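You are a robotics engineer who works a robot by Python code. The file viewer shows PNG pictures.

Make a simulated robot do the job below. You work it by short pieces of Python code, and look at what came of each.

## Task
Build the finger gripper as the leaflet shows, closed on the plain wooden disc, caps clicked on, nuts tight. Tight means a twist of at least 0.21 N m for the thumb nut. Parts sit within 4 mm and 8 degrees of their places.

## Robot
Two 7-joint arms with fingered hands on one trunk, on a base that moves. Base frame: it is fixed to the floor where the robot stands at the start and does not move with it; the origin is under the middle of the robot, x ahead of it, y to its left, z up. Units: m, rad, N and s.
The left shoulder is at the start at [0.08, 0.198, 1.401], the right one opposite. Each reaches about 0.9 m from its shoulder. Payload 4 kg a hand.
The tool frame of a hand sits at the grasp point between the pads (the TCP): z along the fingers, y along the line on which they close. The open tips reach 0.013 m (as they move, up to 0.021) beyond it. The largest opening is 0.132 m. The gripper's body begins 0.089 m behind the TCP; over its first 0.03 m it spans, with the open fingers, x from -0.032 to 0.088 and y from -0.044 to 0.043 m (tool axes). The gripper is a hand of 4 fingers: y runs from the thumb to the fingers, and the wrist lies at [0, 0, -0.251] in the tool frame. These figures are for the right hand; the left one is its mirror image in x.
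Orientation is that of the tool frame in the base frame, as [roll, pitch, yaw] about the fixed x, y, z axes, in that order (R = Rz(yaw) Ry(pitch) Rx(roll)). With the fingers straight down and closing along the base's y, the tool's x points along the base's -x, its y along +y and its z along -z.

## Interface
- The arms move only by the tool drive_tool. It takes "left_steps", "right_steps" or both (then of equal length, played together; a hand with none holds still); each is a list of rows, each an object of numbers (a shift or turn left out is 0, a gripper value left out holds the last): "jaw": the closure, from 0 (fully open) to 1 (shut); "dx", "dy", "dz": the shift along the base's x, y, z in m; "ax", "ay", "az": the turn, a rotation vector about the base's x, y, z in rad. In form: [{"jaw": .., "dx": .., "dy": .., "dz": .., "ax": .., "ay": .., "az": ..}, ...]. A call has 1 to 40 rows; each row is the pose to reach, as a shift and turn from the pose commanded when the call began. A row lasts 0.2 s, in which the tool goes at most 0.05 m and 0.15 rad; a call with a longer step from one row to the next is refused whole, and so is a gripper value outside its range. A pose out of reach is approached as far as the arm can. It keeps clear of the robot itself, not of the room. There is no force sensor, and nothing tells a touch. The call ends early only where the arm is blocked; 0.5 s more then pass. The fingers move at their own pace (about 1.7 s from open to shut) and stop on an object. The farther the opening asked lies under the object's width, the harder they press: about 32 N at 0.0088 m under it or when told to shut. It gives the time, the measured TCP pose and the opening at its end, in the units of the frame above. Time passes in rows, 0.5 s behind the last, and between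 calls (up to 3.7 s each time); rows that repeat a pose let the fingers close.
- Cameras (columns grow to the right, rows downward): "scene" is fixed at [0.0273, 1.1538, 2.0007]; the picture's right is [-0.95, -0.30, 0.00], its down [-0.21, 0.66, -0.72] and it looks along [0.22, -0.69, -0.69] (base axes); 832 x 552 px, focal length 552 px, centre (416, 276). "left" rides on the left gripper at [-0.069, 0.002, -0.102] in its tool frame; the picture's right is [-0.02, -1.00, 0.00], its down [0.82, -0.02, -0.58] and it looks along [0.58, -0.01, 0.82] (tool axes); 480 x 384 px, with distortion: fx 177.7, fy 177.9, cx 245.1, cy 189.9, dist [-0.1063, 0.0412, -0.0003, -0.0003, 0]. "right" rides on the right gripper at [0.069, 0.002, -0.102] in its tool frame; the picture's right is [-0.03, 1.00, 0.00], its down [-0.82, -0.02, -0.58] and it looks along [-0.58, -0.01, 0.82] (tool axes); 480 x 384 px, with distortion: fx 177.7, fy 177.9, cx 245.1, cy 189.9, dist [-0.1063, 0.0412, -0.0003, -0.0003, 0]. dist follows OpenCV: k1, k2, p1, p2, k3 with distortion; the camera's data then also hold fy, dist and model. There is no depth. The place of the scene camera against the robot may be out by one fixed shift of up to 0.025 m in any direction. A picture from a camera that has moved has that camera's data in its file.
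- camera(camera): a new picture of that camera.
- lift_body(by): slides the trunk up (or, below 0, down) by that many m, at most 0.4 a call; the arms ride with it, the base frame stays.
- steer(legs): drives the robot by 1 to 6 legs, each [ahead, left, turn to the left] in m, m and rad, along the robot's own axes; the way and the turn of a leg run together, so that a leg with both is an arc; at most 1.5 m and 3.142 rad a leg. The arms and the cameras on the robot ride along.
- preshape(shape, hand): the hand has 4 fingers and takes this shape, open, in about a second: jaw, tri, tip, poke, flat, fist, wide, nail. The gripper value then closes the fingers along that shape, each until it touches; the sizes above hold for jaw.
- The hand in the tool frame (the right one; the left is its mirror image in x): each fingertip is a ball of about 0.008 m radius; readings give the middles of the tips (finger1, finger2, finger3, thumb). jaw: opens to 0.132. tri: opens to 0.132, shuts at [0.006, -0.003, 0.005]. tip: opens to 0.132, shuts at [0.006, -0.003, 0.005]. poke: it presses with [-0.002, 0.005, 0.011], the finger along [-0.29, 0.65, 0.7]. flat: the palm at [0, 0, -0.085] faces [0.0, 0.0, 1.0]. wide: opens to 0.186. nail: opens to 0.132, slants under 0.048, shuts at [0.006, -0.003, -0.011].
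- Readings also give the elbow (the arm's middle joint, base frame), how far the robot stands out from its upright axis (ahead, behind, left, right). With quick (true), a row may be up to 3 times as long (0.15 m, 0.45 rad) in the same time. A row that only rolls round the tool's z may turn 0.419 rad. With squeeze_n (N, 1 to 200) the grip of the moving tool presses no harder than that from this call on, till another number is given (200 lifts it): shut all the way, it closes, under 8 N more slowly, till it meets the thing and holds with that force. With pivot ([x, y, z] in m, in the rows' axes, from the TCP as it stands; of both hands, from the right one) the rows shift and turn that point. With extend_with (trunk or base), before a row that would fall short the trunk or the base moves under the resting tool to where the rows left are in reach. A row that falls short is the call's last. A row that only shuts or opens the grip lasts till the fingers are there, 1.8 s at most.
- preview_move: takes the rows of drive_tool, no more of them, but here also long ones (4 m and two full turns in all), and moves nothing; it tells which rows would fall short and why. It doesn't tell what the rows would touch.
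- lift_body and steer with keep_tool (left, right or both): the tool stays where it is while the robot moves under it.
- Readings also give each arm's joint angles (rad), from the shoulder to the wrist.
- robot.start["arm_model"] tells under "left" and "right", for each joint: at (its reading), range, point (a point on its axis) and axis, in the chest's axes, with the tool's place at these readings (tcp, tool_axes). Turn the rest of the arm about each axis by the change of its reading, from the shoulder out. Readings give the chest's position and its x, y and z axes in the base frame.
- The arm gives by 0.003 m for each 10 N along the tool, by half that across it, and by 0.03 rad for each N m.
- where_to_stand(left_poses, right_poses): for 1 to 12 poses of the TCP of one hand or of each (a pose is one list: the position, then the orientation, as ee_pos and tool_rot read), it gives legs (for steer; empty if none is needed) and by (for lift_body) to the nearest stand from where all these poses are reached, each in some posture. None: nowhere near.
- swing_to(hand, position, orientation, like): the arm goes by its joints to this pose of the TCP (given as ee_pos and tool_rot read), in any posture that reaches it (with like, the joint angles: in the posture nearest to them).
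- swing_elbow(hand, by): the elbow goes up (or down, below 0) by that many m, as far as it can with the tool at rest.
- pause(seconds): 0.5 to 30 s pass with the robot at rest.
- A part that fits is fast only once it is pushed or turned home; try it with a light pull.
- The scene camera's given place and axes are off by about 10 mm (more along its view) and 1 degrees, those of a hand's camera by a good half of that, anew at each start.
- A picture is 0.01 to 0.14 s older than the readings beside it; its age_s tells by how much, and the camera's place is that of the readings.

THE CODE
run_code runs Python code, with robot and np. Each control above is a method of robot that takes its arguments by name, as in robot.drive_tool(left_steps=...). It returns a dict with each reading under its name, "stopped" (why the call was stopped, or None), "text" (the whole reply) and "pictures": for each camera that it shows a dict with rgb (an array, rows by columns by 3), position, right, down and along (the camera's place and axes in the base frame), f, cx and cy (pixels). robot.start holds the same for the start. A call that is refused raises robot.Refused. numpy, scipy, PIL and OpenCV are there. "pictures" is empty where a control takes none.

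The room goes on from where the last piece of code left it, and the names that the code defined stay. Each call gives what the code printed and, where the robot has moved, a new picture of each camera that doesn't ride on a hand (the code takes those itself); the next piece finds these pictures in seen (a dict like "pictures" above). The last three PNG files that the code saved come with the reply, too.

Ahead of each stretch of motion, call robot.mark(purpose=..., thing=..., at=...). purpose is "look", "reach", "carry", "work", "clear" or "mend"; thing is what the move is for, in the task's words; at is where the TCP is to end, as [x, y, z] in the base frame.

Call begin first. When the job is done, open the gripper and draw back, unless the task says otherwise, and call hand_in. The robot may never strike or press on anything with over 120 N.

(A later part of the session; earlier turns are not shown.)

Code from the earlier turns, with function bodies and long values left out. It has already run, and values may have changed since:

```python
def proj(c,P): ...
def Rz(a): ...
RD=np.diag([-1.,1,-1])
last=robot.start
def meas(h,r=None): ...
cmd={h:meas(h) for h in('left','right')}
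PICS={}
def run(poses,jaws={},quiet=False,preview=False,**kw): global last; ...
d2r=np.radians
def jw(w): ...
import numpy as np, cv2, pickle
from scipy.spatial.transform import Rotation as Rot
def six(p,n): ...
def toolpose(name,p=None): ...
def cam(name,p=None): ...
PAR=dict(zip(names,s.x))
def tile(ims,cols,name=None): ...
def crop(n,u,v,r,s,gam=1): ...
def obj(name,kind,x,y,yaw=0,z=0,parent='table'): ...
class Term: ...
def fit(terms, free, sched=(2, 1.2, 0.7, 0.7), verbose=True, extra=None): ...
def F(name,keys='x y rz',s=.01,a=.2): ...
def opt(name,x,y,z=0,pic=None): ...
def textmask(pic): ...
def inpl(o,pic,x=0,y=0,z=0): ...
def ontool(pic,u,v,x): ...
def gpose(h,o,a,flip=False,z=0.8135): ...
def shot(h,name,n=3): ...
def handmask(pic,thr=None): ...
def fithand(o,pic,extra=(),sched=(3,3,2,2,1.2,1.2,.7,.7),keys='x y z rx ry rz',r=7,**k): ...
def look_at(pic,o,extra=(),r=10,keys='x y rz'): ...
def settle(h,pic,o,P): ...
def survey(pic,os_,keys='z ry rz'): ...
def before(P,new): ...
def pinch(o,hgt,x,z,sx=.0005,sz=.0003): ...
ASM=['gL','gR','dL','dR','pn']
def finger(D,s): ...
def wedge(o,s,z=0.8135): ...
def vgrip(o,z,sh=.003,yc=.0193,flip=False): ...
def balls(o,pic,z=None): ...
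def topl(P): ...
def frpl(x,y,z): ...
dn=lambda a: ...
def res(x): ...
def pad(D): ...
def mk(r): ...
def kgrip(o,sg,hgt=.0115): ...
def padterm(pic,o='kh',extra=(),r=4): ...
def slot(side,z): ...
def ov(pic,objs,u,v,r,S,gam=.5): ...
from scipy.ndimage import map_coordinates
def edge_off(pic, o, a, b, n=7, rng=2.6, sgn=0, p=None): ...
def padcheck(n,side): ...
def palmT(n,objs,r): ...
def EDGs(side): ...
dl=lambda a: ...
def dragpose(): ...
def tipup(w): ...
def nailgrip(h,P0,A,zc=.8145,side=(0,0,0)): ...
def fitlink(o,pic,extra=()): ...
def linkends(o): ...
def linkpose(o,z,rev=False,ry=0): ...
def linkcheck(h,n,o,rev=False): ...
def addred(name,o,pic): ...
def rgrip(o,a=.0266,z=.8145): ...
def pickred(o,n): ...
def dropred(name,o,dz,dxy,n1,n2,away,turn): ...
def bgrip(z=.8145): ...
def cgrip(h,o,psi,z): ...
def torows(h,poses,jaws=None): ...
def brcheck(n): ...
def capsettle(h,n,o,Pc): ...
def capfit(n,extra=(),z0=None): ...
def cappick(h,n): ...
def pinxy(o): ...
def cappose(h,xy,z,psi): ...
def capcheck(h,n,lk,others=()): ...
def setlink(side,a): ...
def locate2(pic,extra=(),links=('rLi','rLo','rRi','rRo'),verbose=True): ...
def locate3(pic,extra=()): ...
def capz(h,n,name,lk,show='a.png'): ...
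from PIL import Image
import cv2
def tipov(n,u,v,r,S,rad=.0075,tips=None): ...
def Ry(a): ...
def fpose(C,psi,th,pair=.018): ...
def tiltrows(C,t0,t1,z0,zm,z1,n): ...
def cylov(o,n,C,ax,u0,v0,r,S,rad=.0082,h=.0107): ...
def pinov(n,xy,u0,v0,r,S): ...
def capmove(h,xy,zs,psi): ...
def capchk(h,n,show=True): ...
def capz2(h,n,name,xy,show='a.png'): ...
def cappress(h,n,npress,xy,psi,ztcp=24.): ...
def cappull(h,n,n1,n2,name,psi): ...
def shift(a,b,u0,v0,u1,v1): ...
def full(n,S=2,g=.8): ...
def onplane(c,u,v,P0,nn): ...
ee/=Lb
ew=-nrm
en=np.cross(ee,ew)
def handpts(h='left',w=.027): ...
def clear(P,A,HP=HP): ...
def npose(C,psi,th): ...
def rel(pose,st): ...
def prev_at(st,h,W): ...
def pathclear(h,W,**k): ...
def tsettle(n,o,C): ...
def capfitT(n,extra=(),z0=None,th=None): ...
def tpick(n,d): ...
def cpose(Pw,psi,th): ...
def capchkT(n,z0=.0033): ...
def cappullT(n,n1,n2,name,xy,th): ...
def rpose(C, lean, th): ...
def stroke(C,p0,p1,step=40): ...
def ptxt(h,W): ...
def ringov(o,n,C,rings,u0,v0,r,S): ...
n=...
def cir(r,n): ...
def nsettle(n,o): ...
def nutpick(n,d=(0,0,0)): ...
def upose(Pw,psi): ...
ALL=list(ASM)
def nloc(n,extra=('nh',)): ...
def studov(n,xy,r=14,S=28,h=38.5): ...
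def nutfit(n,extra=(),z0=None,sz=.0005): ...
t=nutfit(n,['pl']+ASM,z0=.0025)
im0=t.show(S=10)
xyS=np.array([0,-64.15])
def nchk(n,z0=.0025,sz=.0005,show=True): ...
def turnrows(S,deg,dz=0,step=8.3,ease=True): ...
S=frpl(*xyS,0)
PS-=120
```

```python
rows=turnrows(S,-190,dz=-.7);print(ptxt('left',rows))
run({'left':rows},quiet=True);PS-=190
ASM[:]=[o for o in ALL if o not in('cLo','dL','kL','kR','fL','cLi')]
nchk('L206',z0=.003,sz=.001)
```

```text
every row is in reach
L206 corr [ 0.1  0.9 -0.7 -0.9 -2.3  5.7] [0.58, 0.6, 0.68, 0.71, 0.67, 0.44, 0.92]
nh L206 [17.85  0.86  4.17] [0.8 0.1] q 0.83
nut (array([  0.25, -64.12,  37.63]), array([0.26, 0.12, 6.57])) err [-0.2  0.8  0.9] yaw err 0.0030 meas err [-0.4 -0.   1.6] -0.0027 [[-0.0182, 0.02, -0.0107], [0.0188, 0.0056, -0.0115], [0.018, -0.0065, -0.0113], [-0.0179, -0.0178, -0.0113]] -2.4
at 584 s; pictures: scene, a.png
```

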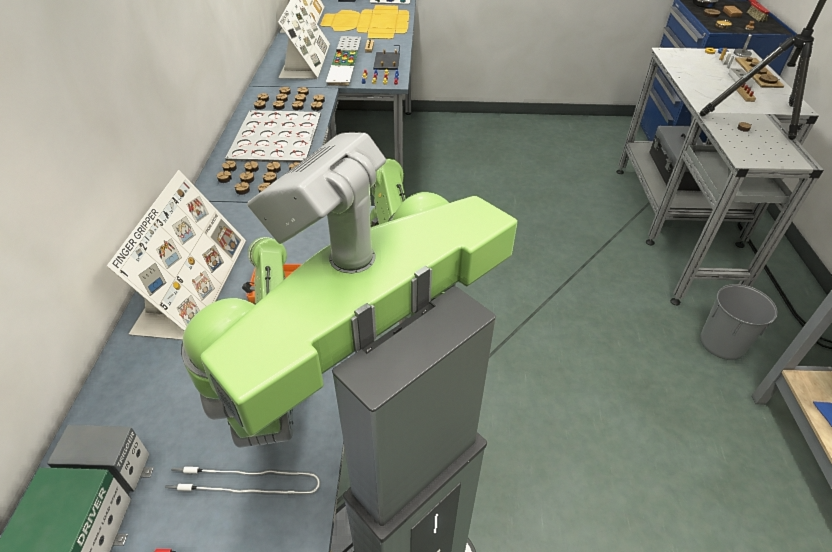

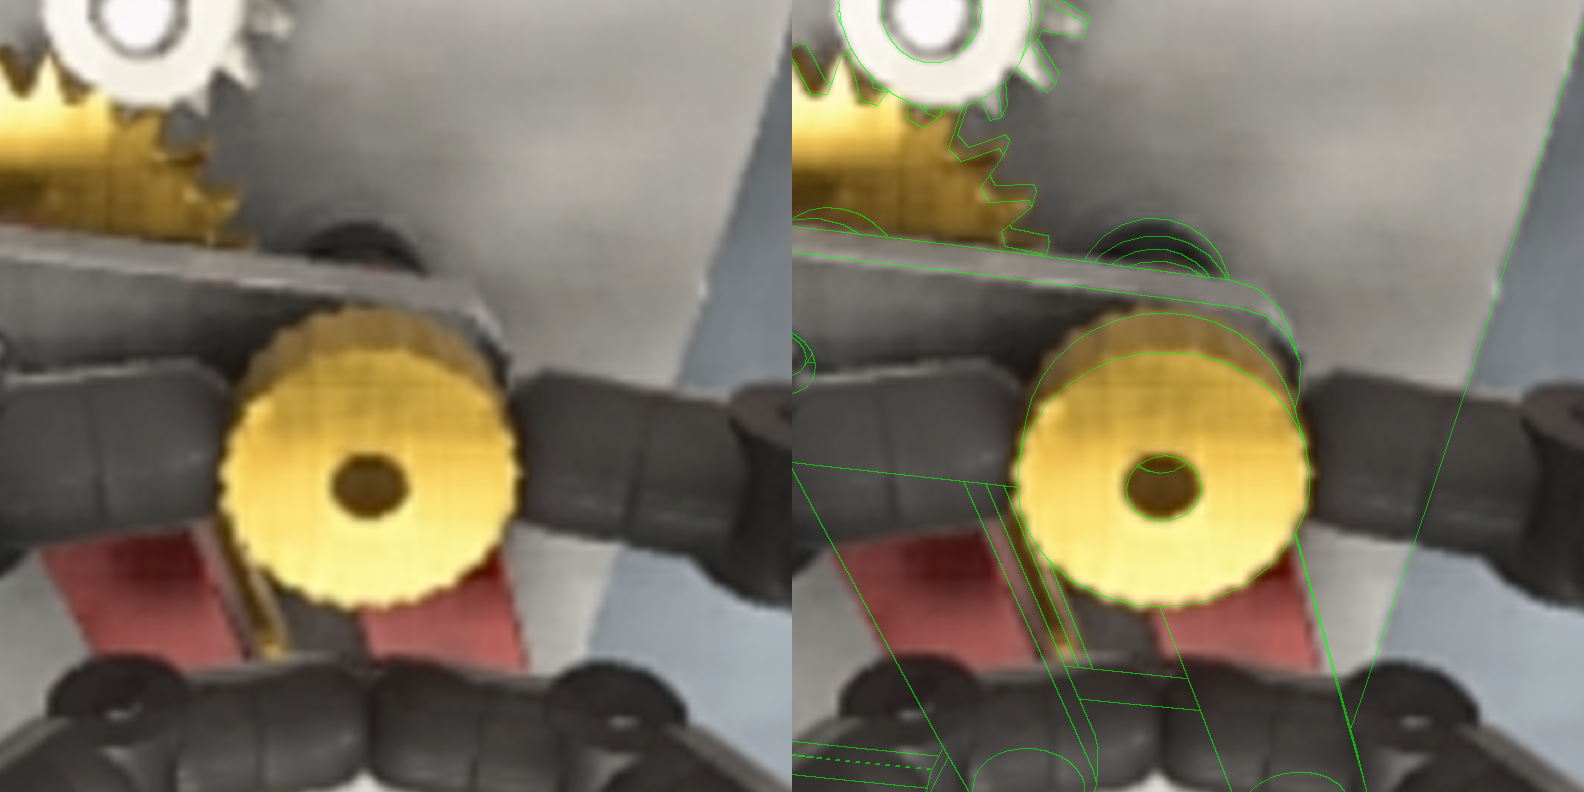

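```python
def rewind(deg,ztcp,w=.042):
    # re-anchor on the post axis, open, turn back
    global PS
    P,A=cmd['left'];ps=np.linspace(PS,PS+deg,int(np.ceil(deg/17))+1)
    z0=topl(P)[2];rows=[npose(frpl(*xyS,np.interp(i,[0,3],[z0+.8,ztcp])+11),p,0) for i,p in enumerate(ps)]
    run({'left':[rows[0]]+rows},{'left':[jw(w)]*(len(rows)+1)},quiet=True,quick=True);PS+=deg
def nfree(n,name,show=True):
    shot('left',n);PAR[n+'.z']=0;nloc(n,())
    for sch in((3,2,2),(1.5,1.2,.7,.7)):
        t=Term(n,['pl']+ASM,focus=name,r=4,dil=3);fit([t],{name+'.x':(xyS[0]*1e-3,.00003),name+'.y':(xyS[1]*1e-3,.00003),name+'.z':.005},sched=sch,verbose=0)
    z1=PAR[name+'.z']
    fit([t],{name+'.x':(xyS[0]*1e-3,.001),name+'.y':(xyS[1]*1e-3,.001),name+'.z':.005,name+'.rx':(0,.05),name+'.ry':(0,.05)},sched=(1.2,.7,.7),verbose=0);e=six(PAR,name).copy()
    PAR[name+'.x'],PAR[name+'.y'],PAR[name+'.z'],PAR[name+'.rx'],PAR[name+'.ry']=*(xyS*1e-3),z1,0,0
    print(name,'z on axis %.2f'%(z1*1e3),'free',np.round(e[:3]*1e3,2),np.round(np.degrees(e[3:5]),1),'q %.2f'%t.q,'err',np.round((toolpose(n)[0]-cmd['left'][0])*1e3,1),'tcp z %.1f'%topl(toolpose(n)[0])[2],'q7',last['left_joint angles'][6])
    if show: tile([crop(n,253,160,66,6,.9),ov(n,['pl']+ASM,253,160,66,6,.9)],2,'a.png')
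obj('nR','tnut',*(xyS*1e-3),0,.0376,'pl');ALL.append('nR');ASM.append('nR')
rewind(325,35.5);print(PS,last['stopped'])
nfree('L207','nR')
```

```text
-30 None
L207 corr [-1.1  0.8 -1.2 -2.1 -2.9 -1.2] [0.59, 0.71, 0.51, 0.63, 0.78, 0.54]
nR z on axis 37.35 free [  0.22 -64.19  37.71] [-0.3  0.1] q 0.76 err [-1.1  0.7 -1.8] tcp z 33.7 q7 2.84
at 589 s; pictures: scene, a.png
```

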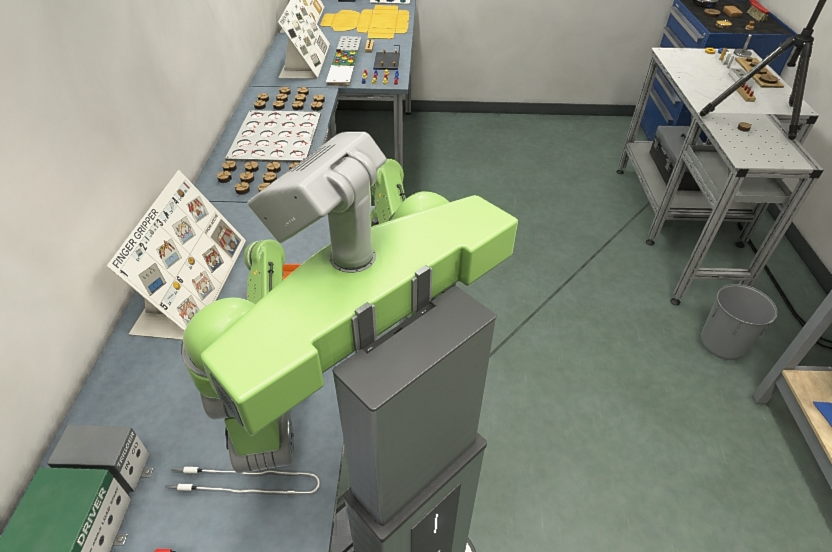

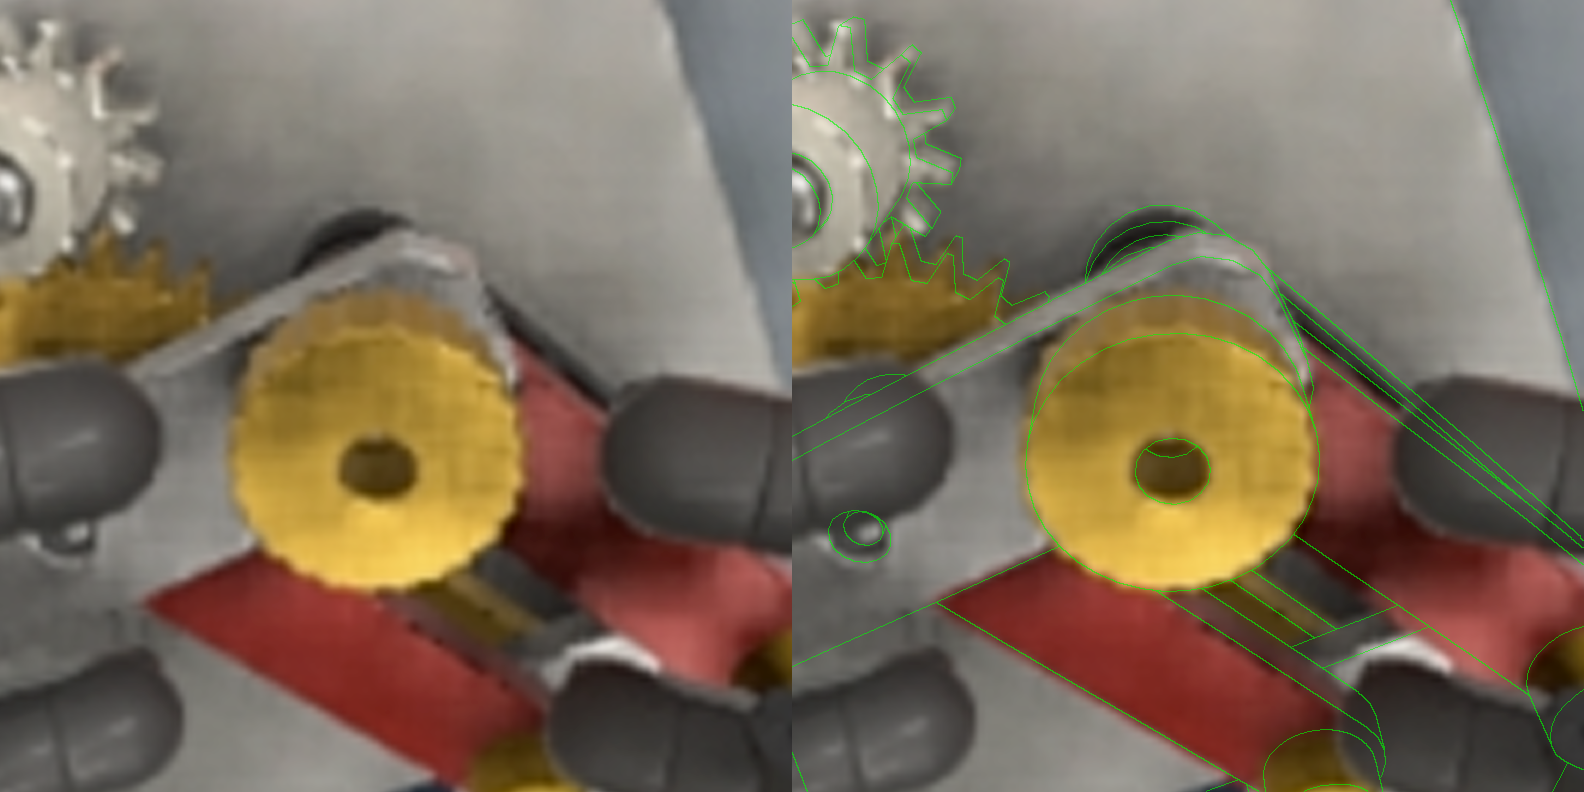

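```python
def nstroke(nlast,ztcp,deg,dz,sq=6):
    global PS
    if nlast: cmd['left']=toolpose(nlast)
    p=npose(frpl(*xyS,ztcp+11),PS,0)
    run({'left':[p]*5},{'left':[1.]*5},squeeze_n=sq,quiet=True);print('grip',last['left_fingertips'])
    S=frpl(*xyS,0);S[2]=0
    r=run({'left':turnrows(S,deg,dz,step=8.5)},quiet=True);PS+=deg;print('end',last['left_fingertips'],last['stopped'])
nstroke('L207',35.6,-338,-1.8)
nfree('L208','nR')
```

```text
grip [[-0.0184, 0.0207, -0.011], [0.0177, 0.0115, -0.0108], [0.0181, -0.012, -0.011], [-0.0182, -0.0211, -0.0107]]
end [[-0.0173, 0.0199, -0.011], [0.0177, 0.0057, -0.0124], [0.0179, -0.0058, -0.0118], [-0.0186, -0.0179, -0.011]] None
L208 corr [ 0.9  1.9 -0.2 -3.8 -1.9 -2.1] [0.59, 0.56, 0.64, 0.7, 0.64, 0.63, 0.93]
nR z on axis 37.12 free [  0.34 -64.29  37.6 ] [-0.3  0. ] q 0.84 err [ 0.4 -0.7  1.5] tcp z 35.3 q7 -2.588
at 599 s; pictures: scene, a.png
```

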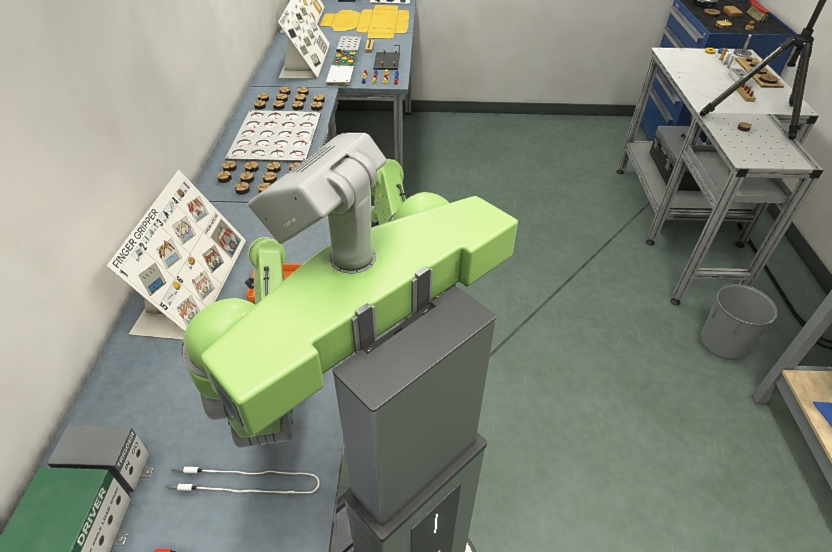

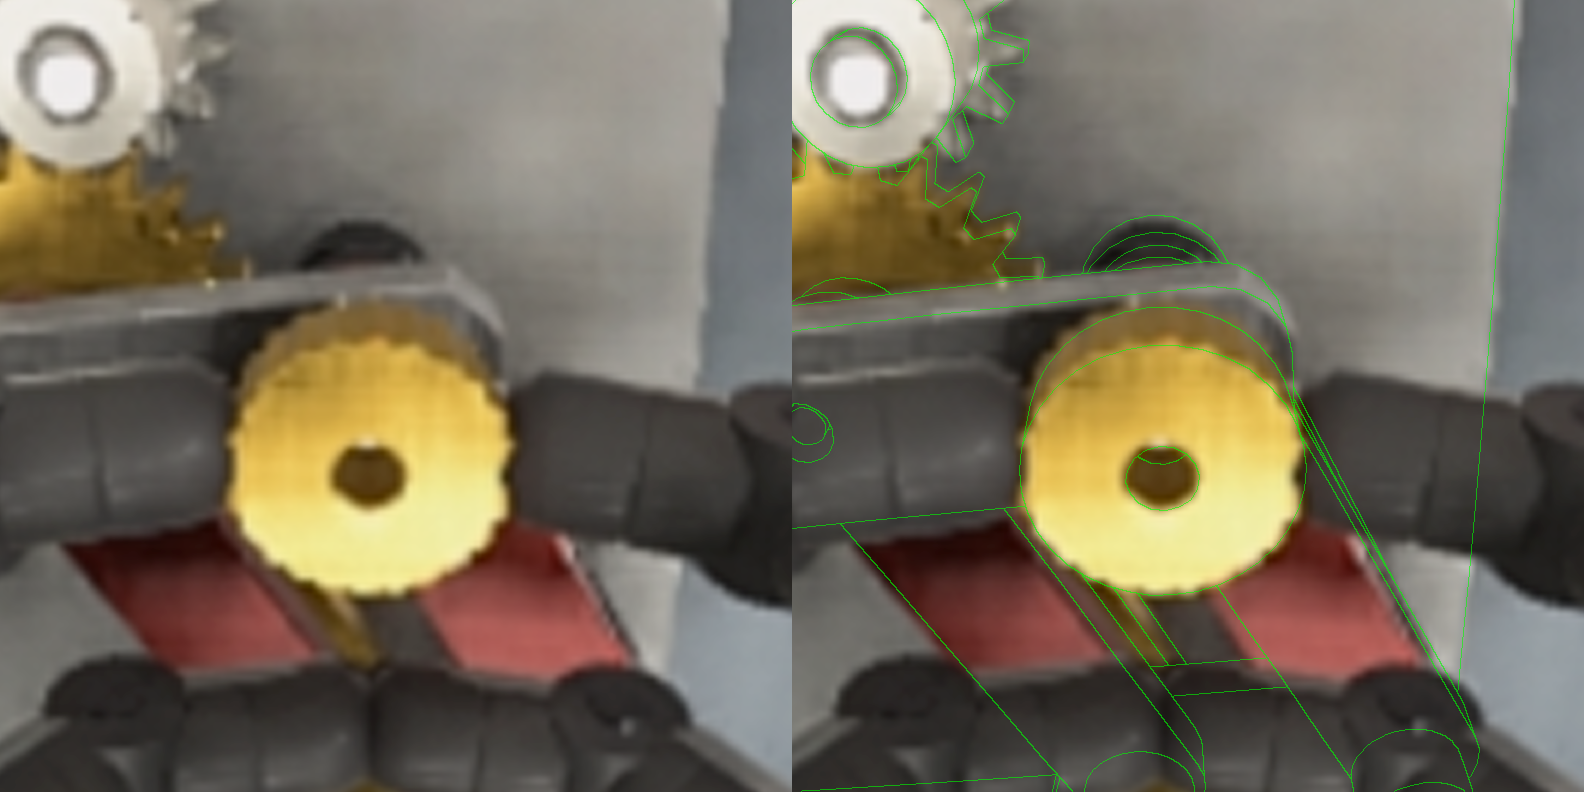

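```python
def knurl(n,Ctop,Ns=(24,),rr=(12.6,13.8)):
    c=cam(n);im=PICS[n]['rgb'].astype(float);g=im[...,0]-im[...,2]   # yellowness
    th=np.linspace(0,2*np.pi,720,endpoint=False);R=np.linspace(rr[0],rr[1],7)*1e-3
    pts=Ctop+np.stack([np.outer(R,np.cos(th)),np.outer(R,np.sin(th)),np.zeros((7,720))],-1);uv=proj(c,pts.reshape(-1,3))
    s=map_coordinates(g,[uv[:,1],uv[:,0]],order=3).reshape(7,720).mean(0)
    from scipy.ndimage import gaussian_filter1d as gf
    s=(s-gf(s,25,mode='wrap'))/(gf(np.abs(s),40,mode='wrap')+20)
    return {N:(s*np.exp(-1j*N*th)).mean() for N in Ns},s
def handyaw(n): A=toolpose(n)[1]@RD;return np.degrees(np.arctan2(A[1,0],A[0,0]))
k,_=knurl('L199',opt('nut2',0,0)+[0,0,.0132],range(16,41));print({N:round(abs(v),3) for N,v in k.items()})
NK=max(k,key=lambda N:abs(k[N]));print(NK)
for n,z in(('L203',43.1),('L204',38.7),('L205',38),('L206',37.6),('L207',37.5),('L208',37.4)):
    k,_=knurl(n,frpl(0.2,-64.2,z+13.2),(NK,));ph=-np.degrees(np.angle(k[NK]))/NK;per=360/NK
    print(n,'amp %.3f world phase %.1f hand phase %.1f'%(abs(k[NK]),ph%per,(ph-handyaw(n))%per),'hand yaw %.1f'%handyaw(n))
```

```text
{16: np.float64(0.006), 17: np.float64(0.003), 18: np.float64(0.003), 19: np.float64(0.003), 20: np.float64(0.002), 21: np.float64(0.003), 22: np.float64(0.004), 23: np.float64(0.011), 24: np.float64(0.05), 25: np.float64(0.007), 26: np.float64(0.003), 27: np.float64(0.001), 28: np.float64(0.001), 29: np.float64(0.002), 30: np.float64(0.002), 31: np.float64(0.003), 32: np.float64(0.0), 33: np.float64(0.002), 34: np.float64(0.001), 35: np.float64(0.001), 36: np.float64(0.0), 37: np.float64(0.0), 38: np.float64(0.001), 39: np.float64(0.001), 40: np.float64(0.001)}
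24
L203 amp 0.006 world phase 5.7 hand phase 5.6 hand yaw -45.0
L204 amp 0.012 world phase 5.6 hand phase 5.6 hand yaw -45.0
L205 amp 0.016 world phase 8.0 hand phase 7.4 hand yaw -164.4
L206 amp 0.011 world phase 12.8 hand phase 7.7 hand yaw 5.2
L207 amp 0.014 world phase 12.4 hand phase 12.5 hand yaw -30.1
L208 amp 0.010 world phase 5.6 hand phase 14.0 hand yaw -8.4
at 599 s; pictures: none, as the robot has not moved
```

```python
def nz(n,name,xy,z0=None,reloc=True):
    if z0: PAR[name+'.z']=z0*1e-3
    PAR[name+'.x'],PAR[name+'.y']=xy[0]*1e-3,xy[1]*1e-3
    if reloc: nloc(n,())
    for sch in((2,1.5),(1.2,.7,.7,.7)):
        t=Term(n,['pl']+ASM,focus=name,r=4,dil=3);fit([t],{name+'.x':(xy[0]*1e-3,.00001),name+'.y':(xy[1]*1e-3,.00001),name+'.z':.005},sched=sch,verbose=0)
    print(n,'z %.2f q %.2f tcp %.1f'%(PAR[name+'.z']*1e3,t.q,topl(toolpose(n)[0])[2]))
for n in('L204','L205','L206','L207','L208'): nz(n,'nR',(.2,-64.2),37.8)
tile([crop('L206',253,150,40,10,.9),crop('L208',253,150,40,10,.9)],2,'a.png')
```

```text
L204 corr [ 0.4  0.9 -0.2  0.6  0.4  2.5] [0.57, 0.52, 0.33, 0.74, 0.64, 0.44]
L204 z 37.99 q 0.60 tcp 35.2
L205 corr [ 1.2  0.4 -1.6 -4.5  8.5  5.5] [0.37, 0.54, 0.46, 0.45, 0.6, 0.73, 0.24]
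L205 z 37.86 q 0.68 tcp 34.2
L206 corr [ 0.1  0.8 -0.5 -1.9 -2.1  4.9] [0.59, 0.63, 0.7, 0.81, 0.67, 0.43, 0.92]
L206 z 37.78 q 0.82 tcp 33.6
L207 corr [-1.1  0.8 -1.3 -2.  -3.3 -0.9] [0.59, 0.71, 0.51, 0.64, 0.78, 0.55]
L207 z 37.63 q 0.76 tcp 33.7
L208 corr [ 0.9  1.8 -0.2 -3.8 -3.  -2.4] [0.59, 0.56, 0.65, 0.71, 0.63, 0.63, 0.93]
L208 z 37.51 q 0.83 tcp 35.4
at 599 s; pictures: a.png
```

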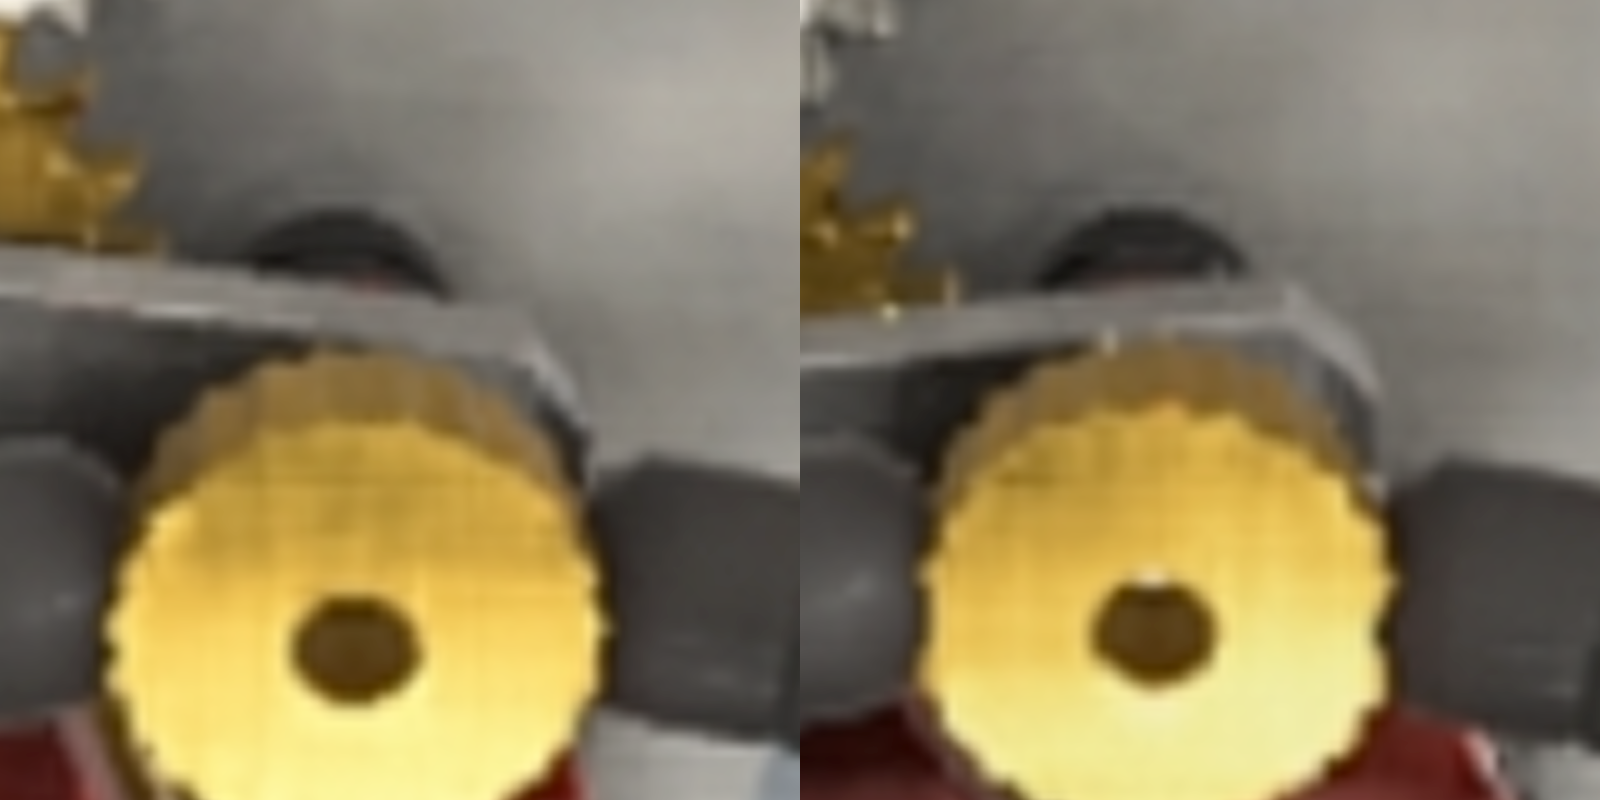

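```python
def face(n,Ctop,S=14,r=15):
    c=cam(n);g=np.linspace(-r,r,2*r*S)*1e-3;X,Y=np.meshgrid(g,-g);R=Rz(d2r(handyaw(n)))
    pts=Ctop+np.stack([X,Y,0*X],-1).reshape(-1,3)@R.T;uv=proj(c,pts);im=PICS[n]['rgb'].astype(float)
    o=np.stack([map_coordinates(im[...,k],[uv[:,1],uv[:,0]],order=3) for k in range(3)],-1).reshape(*X.shape,3)
    gl=o[...,1];hp=gl-cv2.GaussianBlur(gl,(0,0),2.0*S);return np.repeat(np.clip(128+hp*9,0,255)[...,None],3,-1).astype(np.uint8)
tile([face(n,frpl(.2,-64.2,z+13.2)) for n,z in(('L203',43),('L204',38),('L205',37.9),('L206',37.8),('L207',37.6),('L208',37.5))],3,'a.png')
print([k for k in PICS if k[1:].isdigit() and int(k[1:])<8])
```

```text
['L0', 'R0', 'S0', 'L1', 'R1', 'L2', 'R2', 'R3', 'L3', 'R4', 'L5', 'R5', 'L6', 'R6', 'L7', 'R7', 'S1', 'S2', 'S3']
at 599 s; pictures: a.png
```

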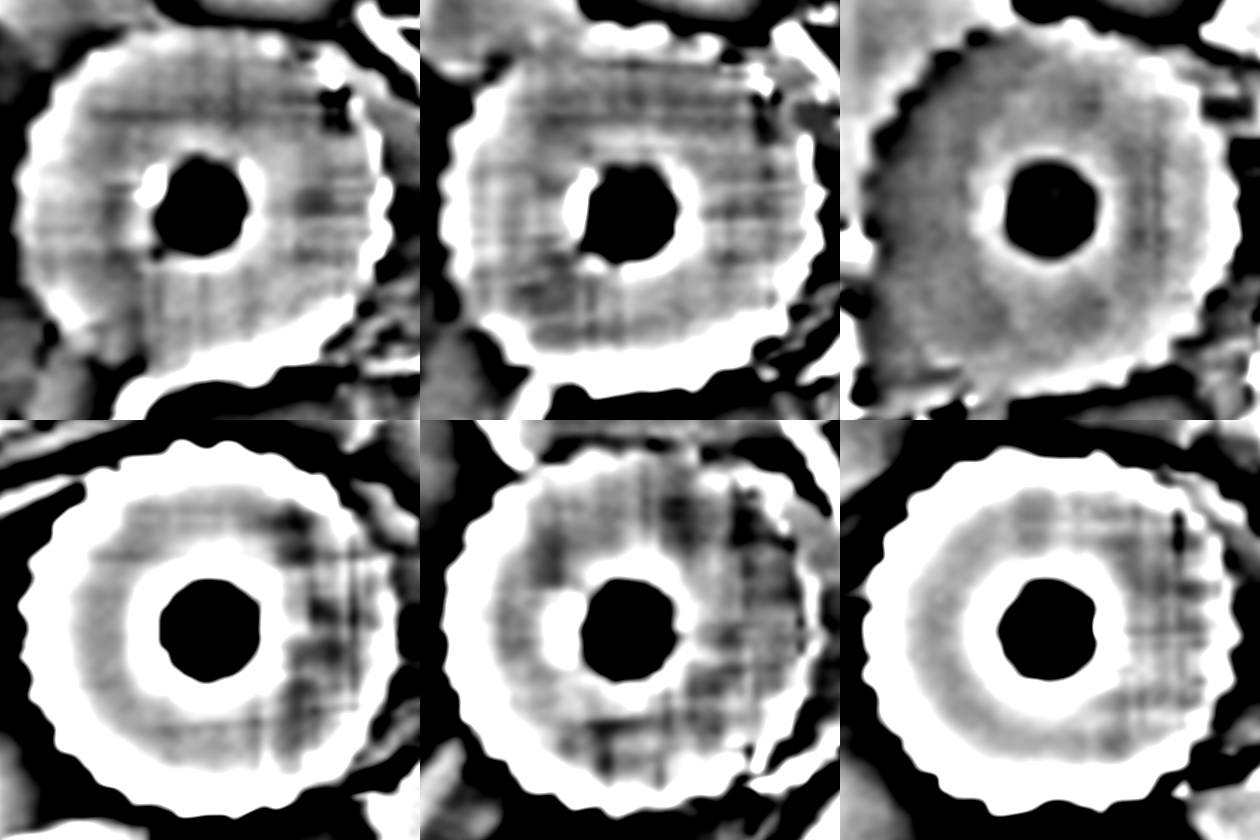

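```python
best=[]
Bq=np.array([.899,.408,.8202])
def leafpt(a,b): return Bq+ee*a+ew*b
for k,c in PICS.items():
    if k[0]=='S': continue
    try: cc=cam(k)
    except Exception: continue
    p=leafpt(.07,.16);q=p-cc['position'];d=np.linalg.norm(q)
    if q@cc['along']/d>.55 and abs(q@en)/d>.35:
        uv=proj(cc,p)
        if 10<uv[0]<470 and 10<uv[1]<374: best.append((round(d,3),k,np.round(uv)))
best.sort(key=lambda x:x[0]);print(best[:14])
def leafview(k,S=3200):
    a=np.linspace(.15,0,int(.15*S));b=np.linspace(0,.43,int(.43*S));Bb,Aa=np.meshgrid(b,a);uv=proj(cam(k),(Bq+Aa[...,None]*ee+Bb[...,None]*ew).reshape(-1,3)).astype(np.float32)
    return cv2.remap(PICS[k]['rgb'].astype(np.float32),uv[:,0].reshape(Aa.shape),uv[:,1].reshape(Aa.shape),cv2.INTER_CUBIC).clip(0,255).astype(np.uint8)
Image.fromarray(np.vstack([leafview(k) for k in('R1','L1','R2')])).save('a.png')
```

```text
[(np.float64(0.165), 'LF4', array([321., 146.])), (np.float64(0.201), 'LF3', array([ 29., 149.])), (np.float64(0.224), 'R79', array([425., 266.])), (np.float64(0.237), 'LF1', array([231., 217.])), (np.float64(0.247), 'LF2', array([135., 217.])), (np.float64(0.272), 'L200', array([180., 364.])), (np.float64(0.274), 'L201', array([183., 352.])), (np.float64(0.282), 'L199', array([188., 330.])), (np.float64(0.306), 'L28', array([163., 327.])), (np.float64(0.307), 'L25', array([160., 310.])), (np.float64(0.309), 'L26', array([160., 308.])), (np.float64(0.312), 'L27', array([167., 308.])), (np.float64(0.316), 'L24', array([156., 291.])), (np.float64(0.321), 'L29', array([171., 290.]))]
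at 599 s; pictures: a.png
```

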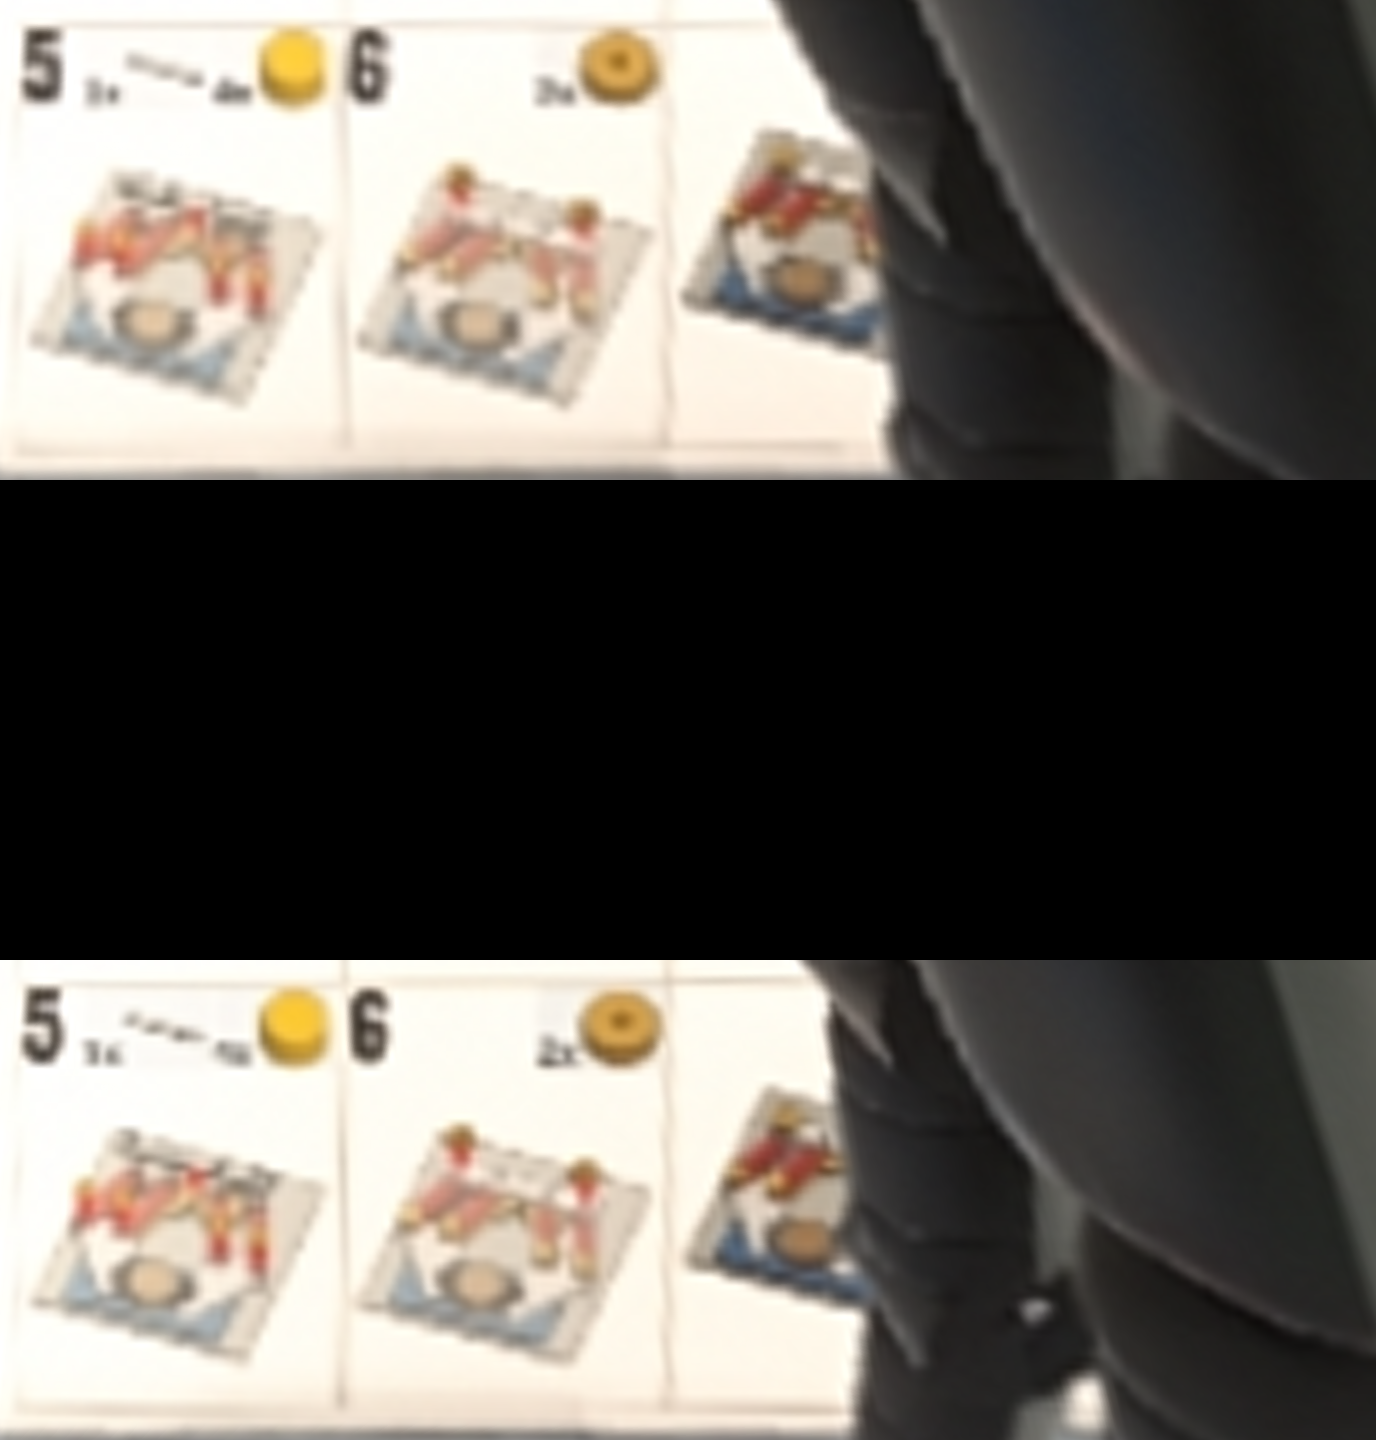

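```python
Image.fromarray(np.vstack([leafview(k,4200)[:,400:] for k in('LF4','LF3')])).save('a.png')
```

```text
at 599 s; pictures: a.png
```

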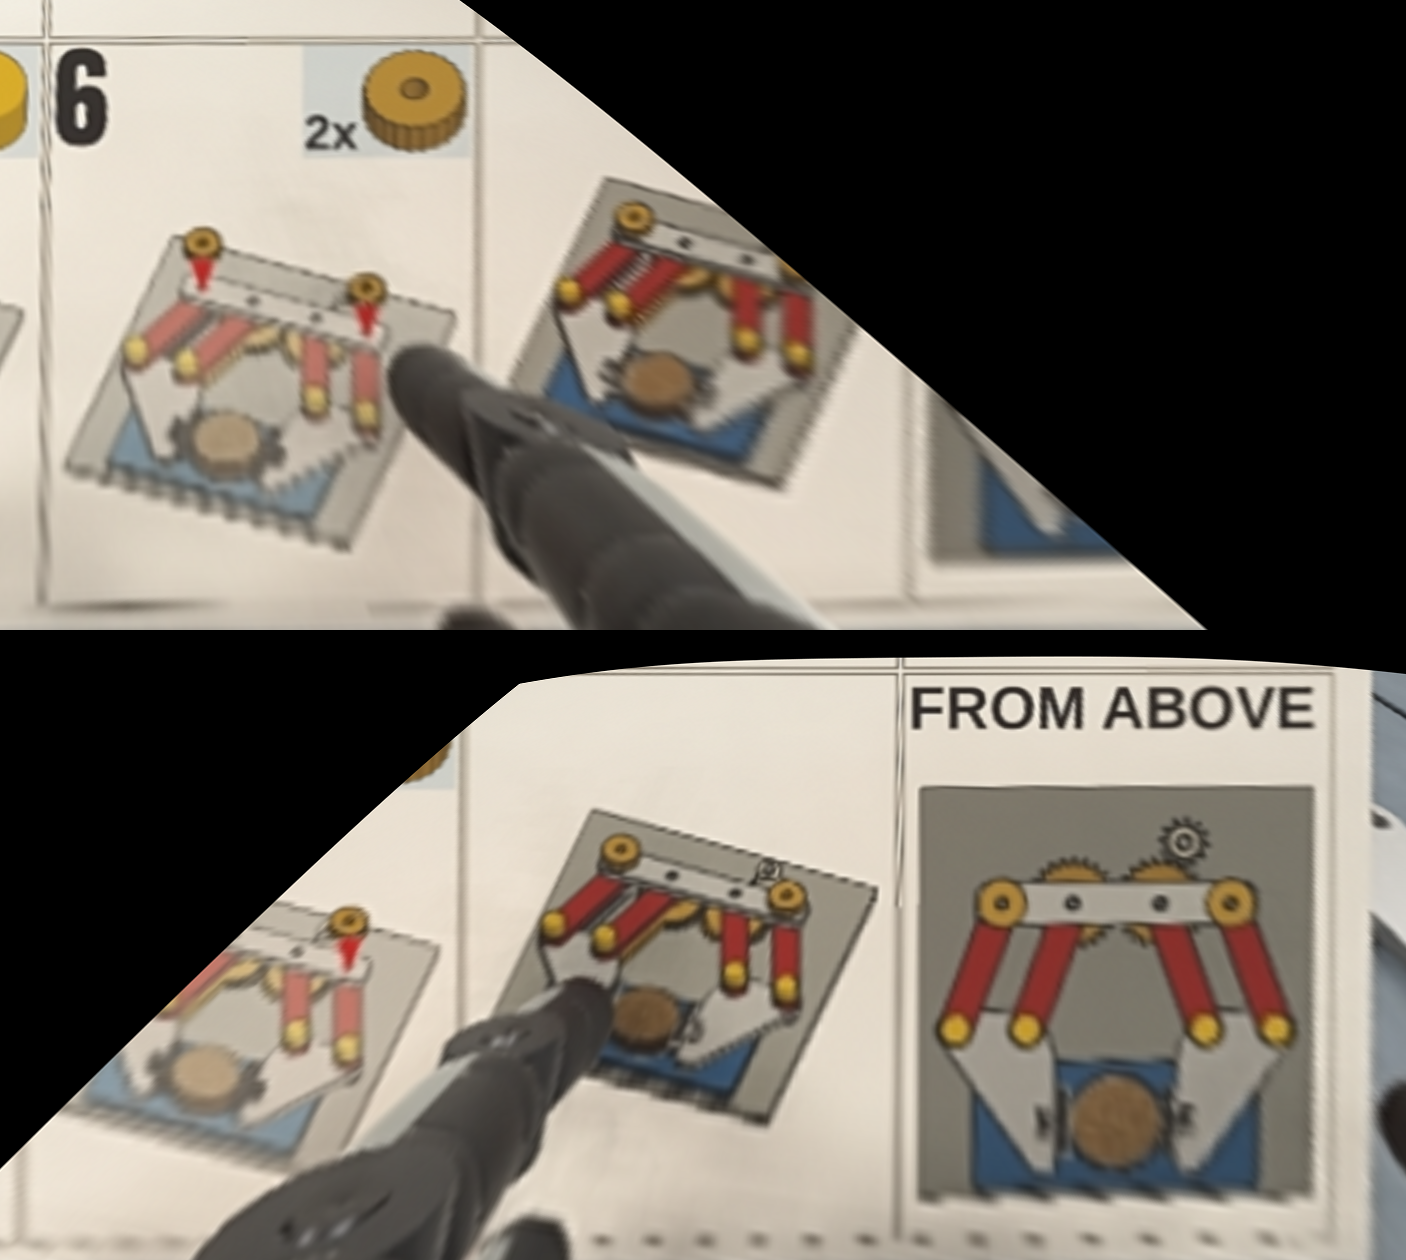

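```python
def phase(n,z,xy=(.2,-64.2)):
    k,_=knurl(n,frpl(*xy,z+13.2),(24,));ph=-np.degrees(np.angle(k[24]))/24
    print(n,'amp %.3f world phase %.1f hand phase %.1f'%(abs(k[24]),ph%15,(ph-handyaw(n))%15),'hand yaw %.2f'%handyaw(n))
S=frpl(*xyS,0);S[2]=0
run({'left':turnrows(S,-8)},quiet=True);PS-=8
shot('left','L209');nz('L209','nR',(.2,-64.2),37.5);phase('L208',37.5);phase('L209',37.5)
P,A=cmd['left'];run({'left':[(P+[0,0,.003],A),(P+[0,0,.005],A)]},quiet=True)
shot('left','L210');nz('L210','nR',(.2,-64.2),38.5);print(last['left_fingertips'])
tile([crop('L209',253,160,50,8,.9),crop('L210',253,160,50,8,.9)],2,'a.png')
```

```text
L209 corr [ 0.4  0.3 -1.2 -5.9 -4.6  0.5] [0.61, 0.65, 0.56, 0.6, 0.78]
L209 z 37.25 q 0.83 tcp 35.1
L208 amp 0.010 world phase 5.6 hand phase 14.0 hand yaw -8.42
L209 amp 0.011 world phase 12.5 hand phase 13.6 hand yaw -16.11
L210 corr [ 1.7  1.3  1.2 -8.7 -6.9 -0.5] [0.57, 0.7, 0.54, 0.64, 0.75]
L210 z 38.30 q 0.86 tcp 38.3
[[-0.0181, 0.0194, -0.01], [0.0177, 0.0057, -0.0124], [0.0179, -0.0058, -0.0118], [-0.0184, -0.0173, -0.0104]]
at 601 s; pictures: scene, a.png
```

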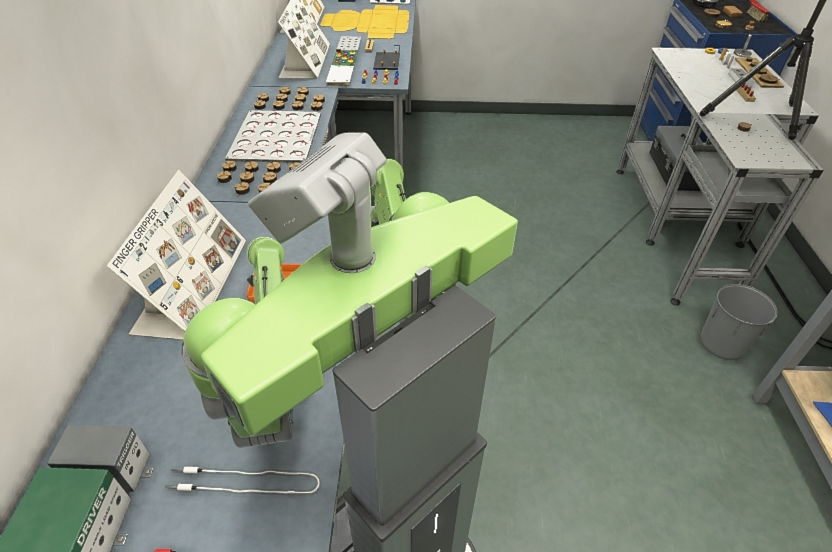

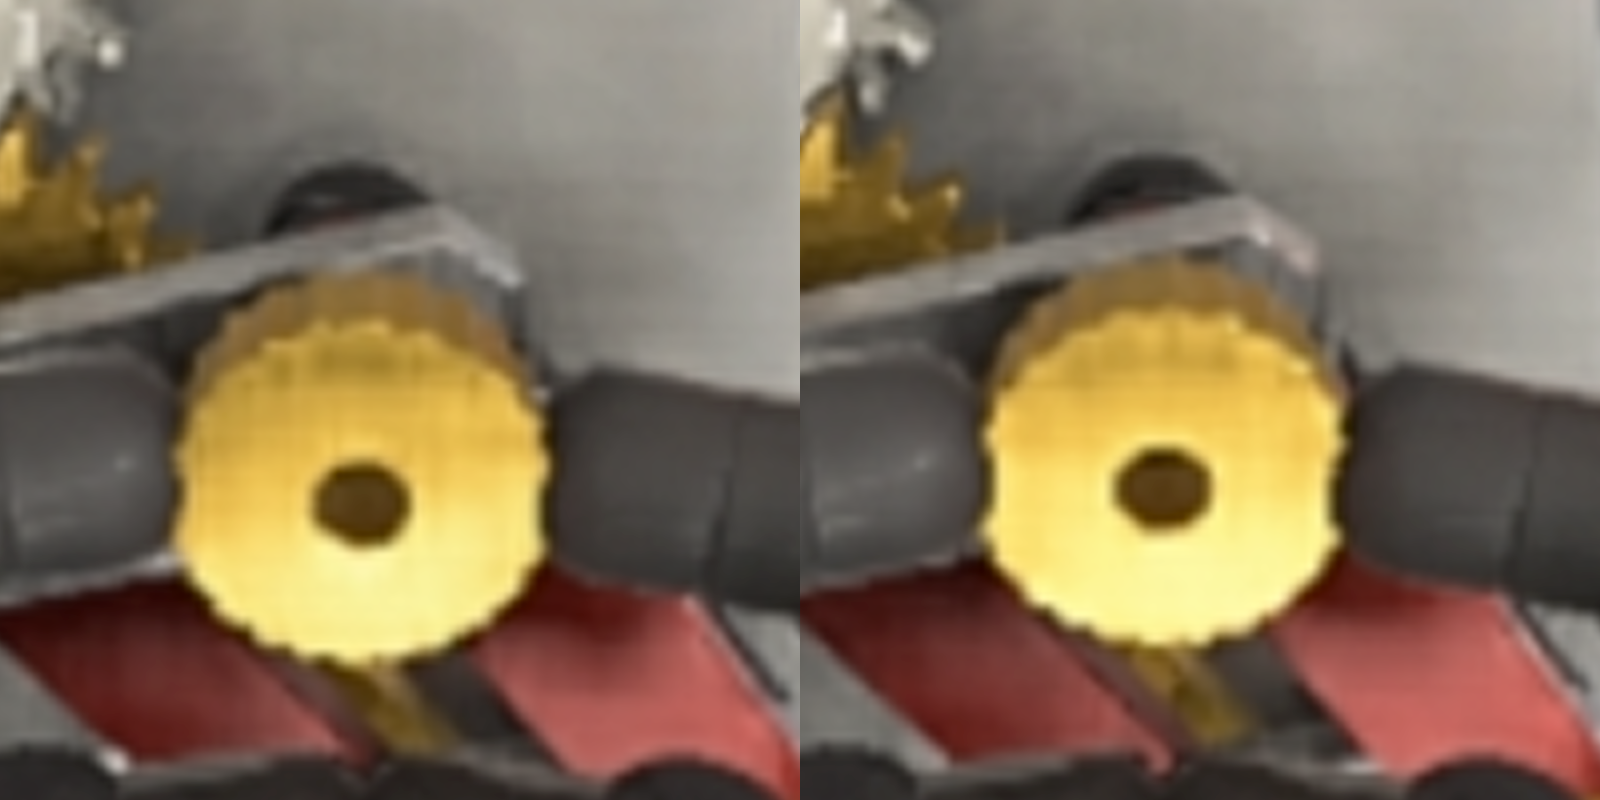

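```python
def winfit(n,name,xy,z0,rad=60):
    c=cam(n);u0,v0=proj(c,frpl(*xy,35));big=400
    ex=[np.array(p,float) for p in([[-big,-big],[u0-rad,-big],[u0-rad,900],[-big,900]],[[u0+rad,-big],[900,-big],[900,900],[u0+rad,900]],[[-big,-big],[900,-big],[900,v0-rad],[-big,v0-rad]],[[-big,v0+rad],[900,v0+rad],[900,900],[-big,900]])]
    PAR[name+'.z']=z0*1e-3;PAR[name+'.x'],PAR[name+'.y']=xy[0]*1e-3,xy[1]*1e-3;e=six(PAR,n).copy()
    for sch in((1.5,1.2),(1.,.7,.7,.7)):
        tb=Term(n,['pl']+ASM,focus='br',r=3,dil=4,SS=4,excl=ex,sd=.1);tn=Term(n,['pl']+ASM,focus=name,r=3,dil=3,SS=4)
        fit([tb],{n+'.x':(e[0],.002),n+'.y':(e[1],.002)},sched=sch,verbose=0)
        fit([tn],{name+'.z':.005,name+'.x':(xy[0]*1e-3,.00005),name+'.y':(xy[1]*1e-3,.00005)},sched=sch,verbose=0)
    print(n,'z %.2f'%(PAR[name+'.z']*1e3),'shift',np.round((six(PAR,n)-e)[:2]*1e3,2),'q %.2f %.2f'%(tb.q,tn.q),'yaw %.0f'%handyaw(n))
for n in('L204','L205','L206','L207','L208','L209','L210'): winfit(n,'nR',(.2,-64.2),37.6)
def profile(n,xy):
    # brightness along the line from the post axis toward the camera, on the bridge-top plane
    c=cam(n);d=c['position']-frpl(*xy,33.5);d[2]=0;d/=np.linalg.norm(d);s=np.linspace(-32,22,217);w=np.array([-d[1],d[0],0]);im=PICS[n]['rgb'].astype(float);o=[]
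    for k in np.linspace(-12,12,97):
        uv=proj(c,frpl(*xy,33.5)+s[:,None]*1e-3*d+k*1e-3*w);o.append(np.stack([map_coordinates(im[...,j],[uv[:,1],uv[:,0]],order=3) for j in range(3)],-1))
    return cv2.resize(np.array(o).transpose(1,0,2)[::-1].clip(0,255).astype(np.uint8),None,fx=3,fy=4,interpolation=cv2.INTER_CUBIC)
Image.fromarray(np.hstack([profile(n,(.2,-64.2)) for n in('L204','L205','L206','L207','L208','L209')])).save('a.png')
```

```text
L204 z 38.12 shift [0.08 0.16] q 0.60 0.60 yaw -45
L205 z 37.68 shift [-0.13 -0.04] q 0.54 0.73 yaw -165
L206 z 37.46 shift [0.19 0.04] q 0.74 0.85 yaw 5
L207 z 37.47 shift [ 0.12 -0.06] q 0.72 0.77 yaw -30
L208 z 36.93 shift [0.39 0.04] q 0.75 0.86 yaw -8
L209 z 37.01 shift [ 0.2  -0.02] q 0.78 0.87 yaw -16
L210 z 37.52 shift [ 0.52 -0.08] q 0.83 0.89 yaw -16
at 601 s; pictures: a.png
```

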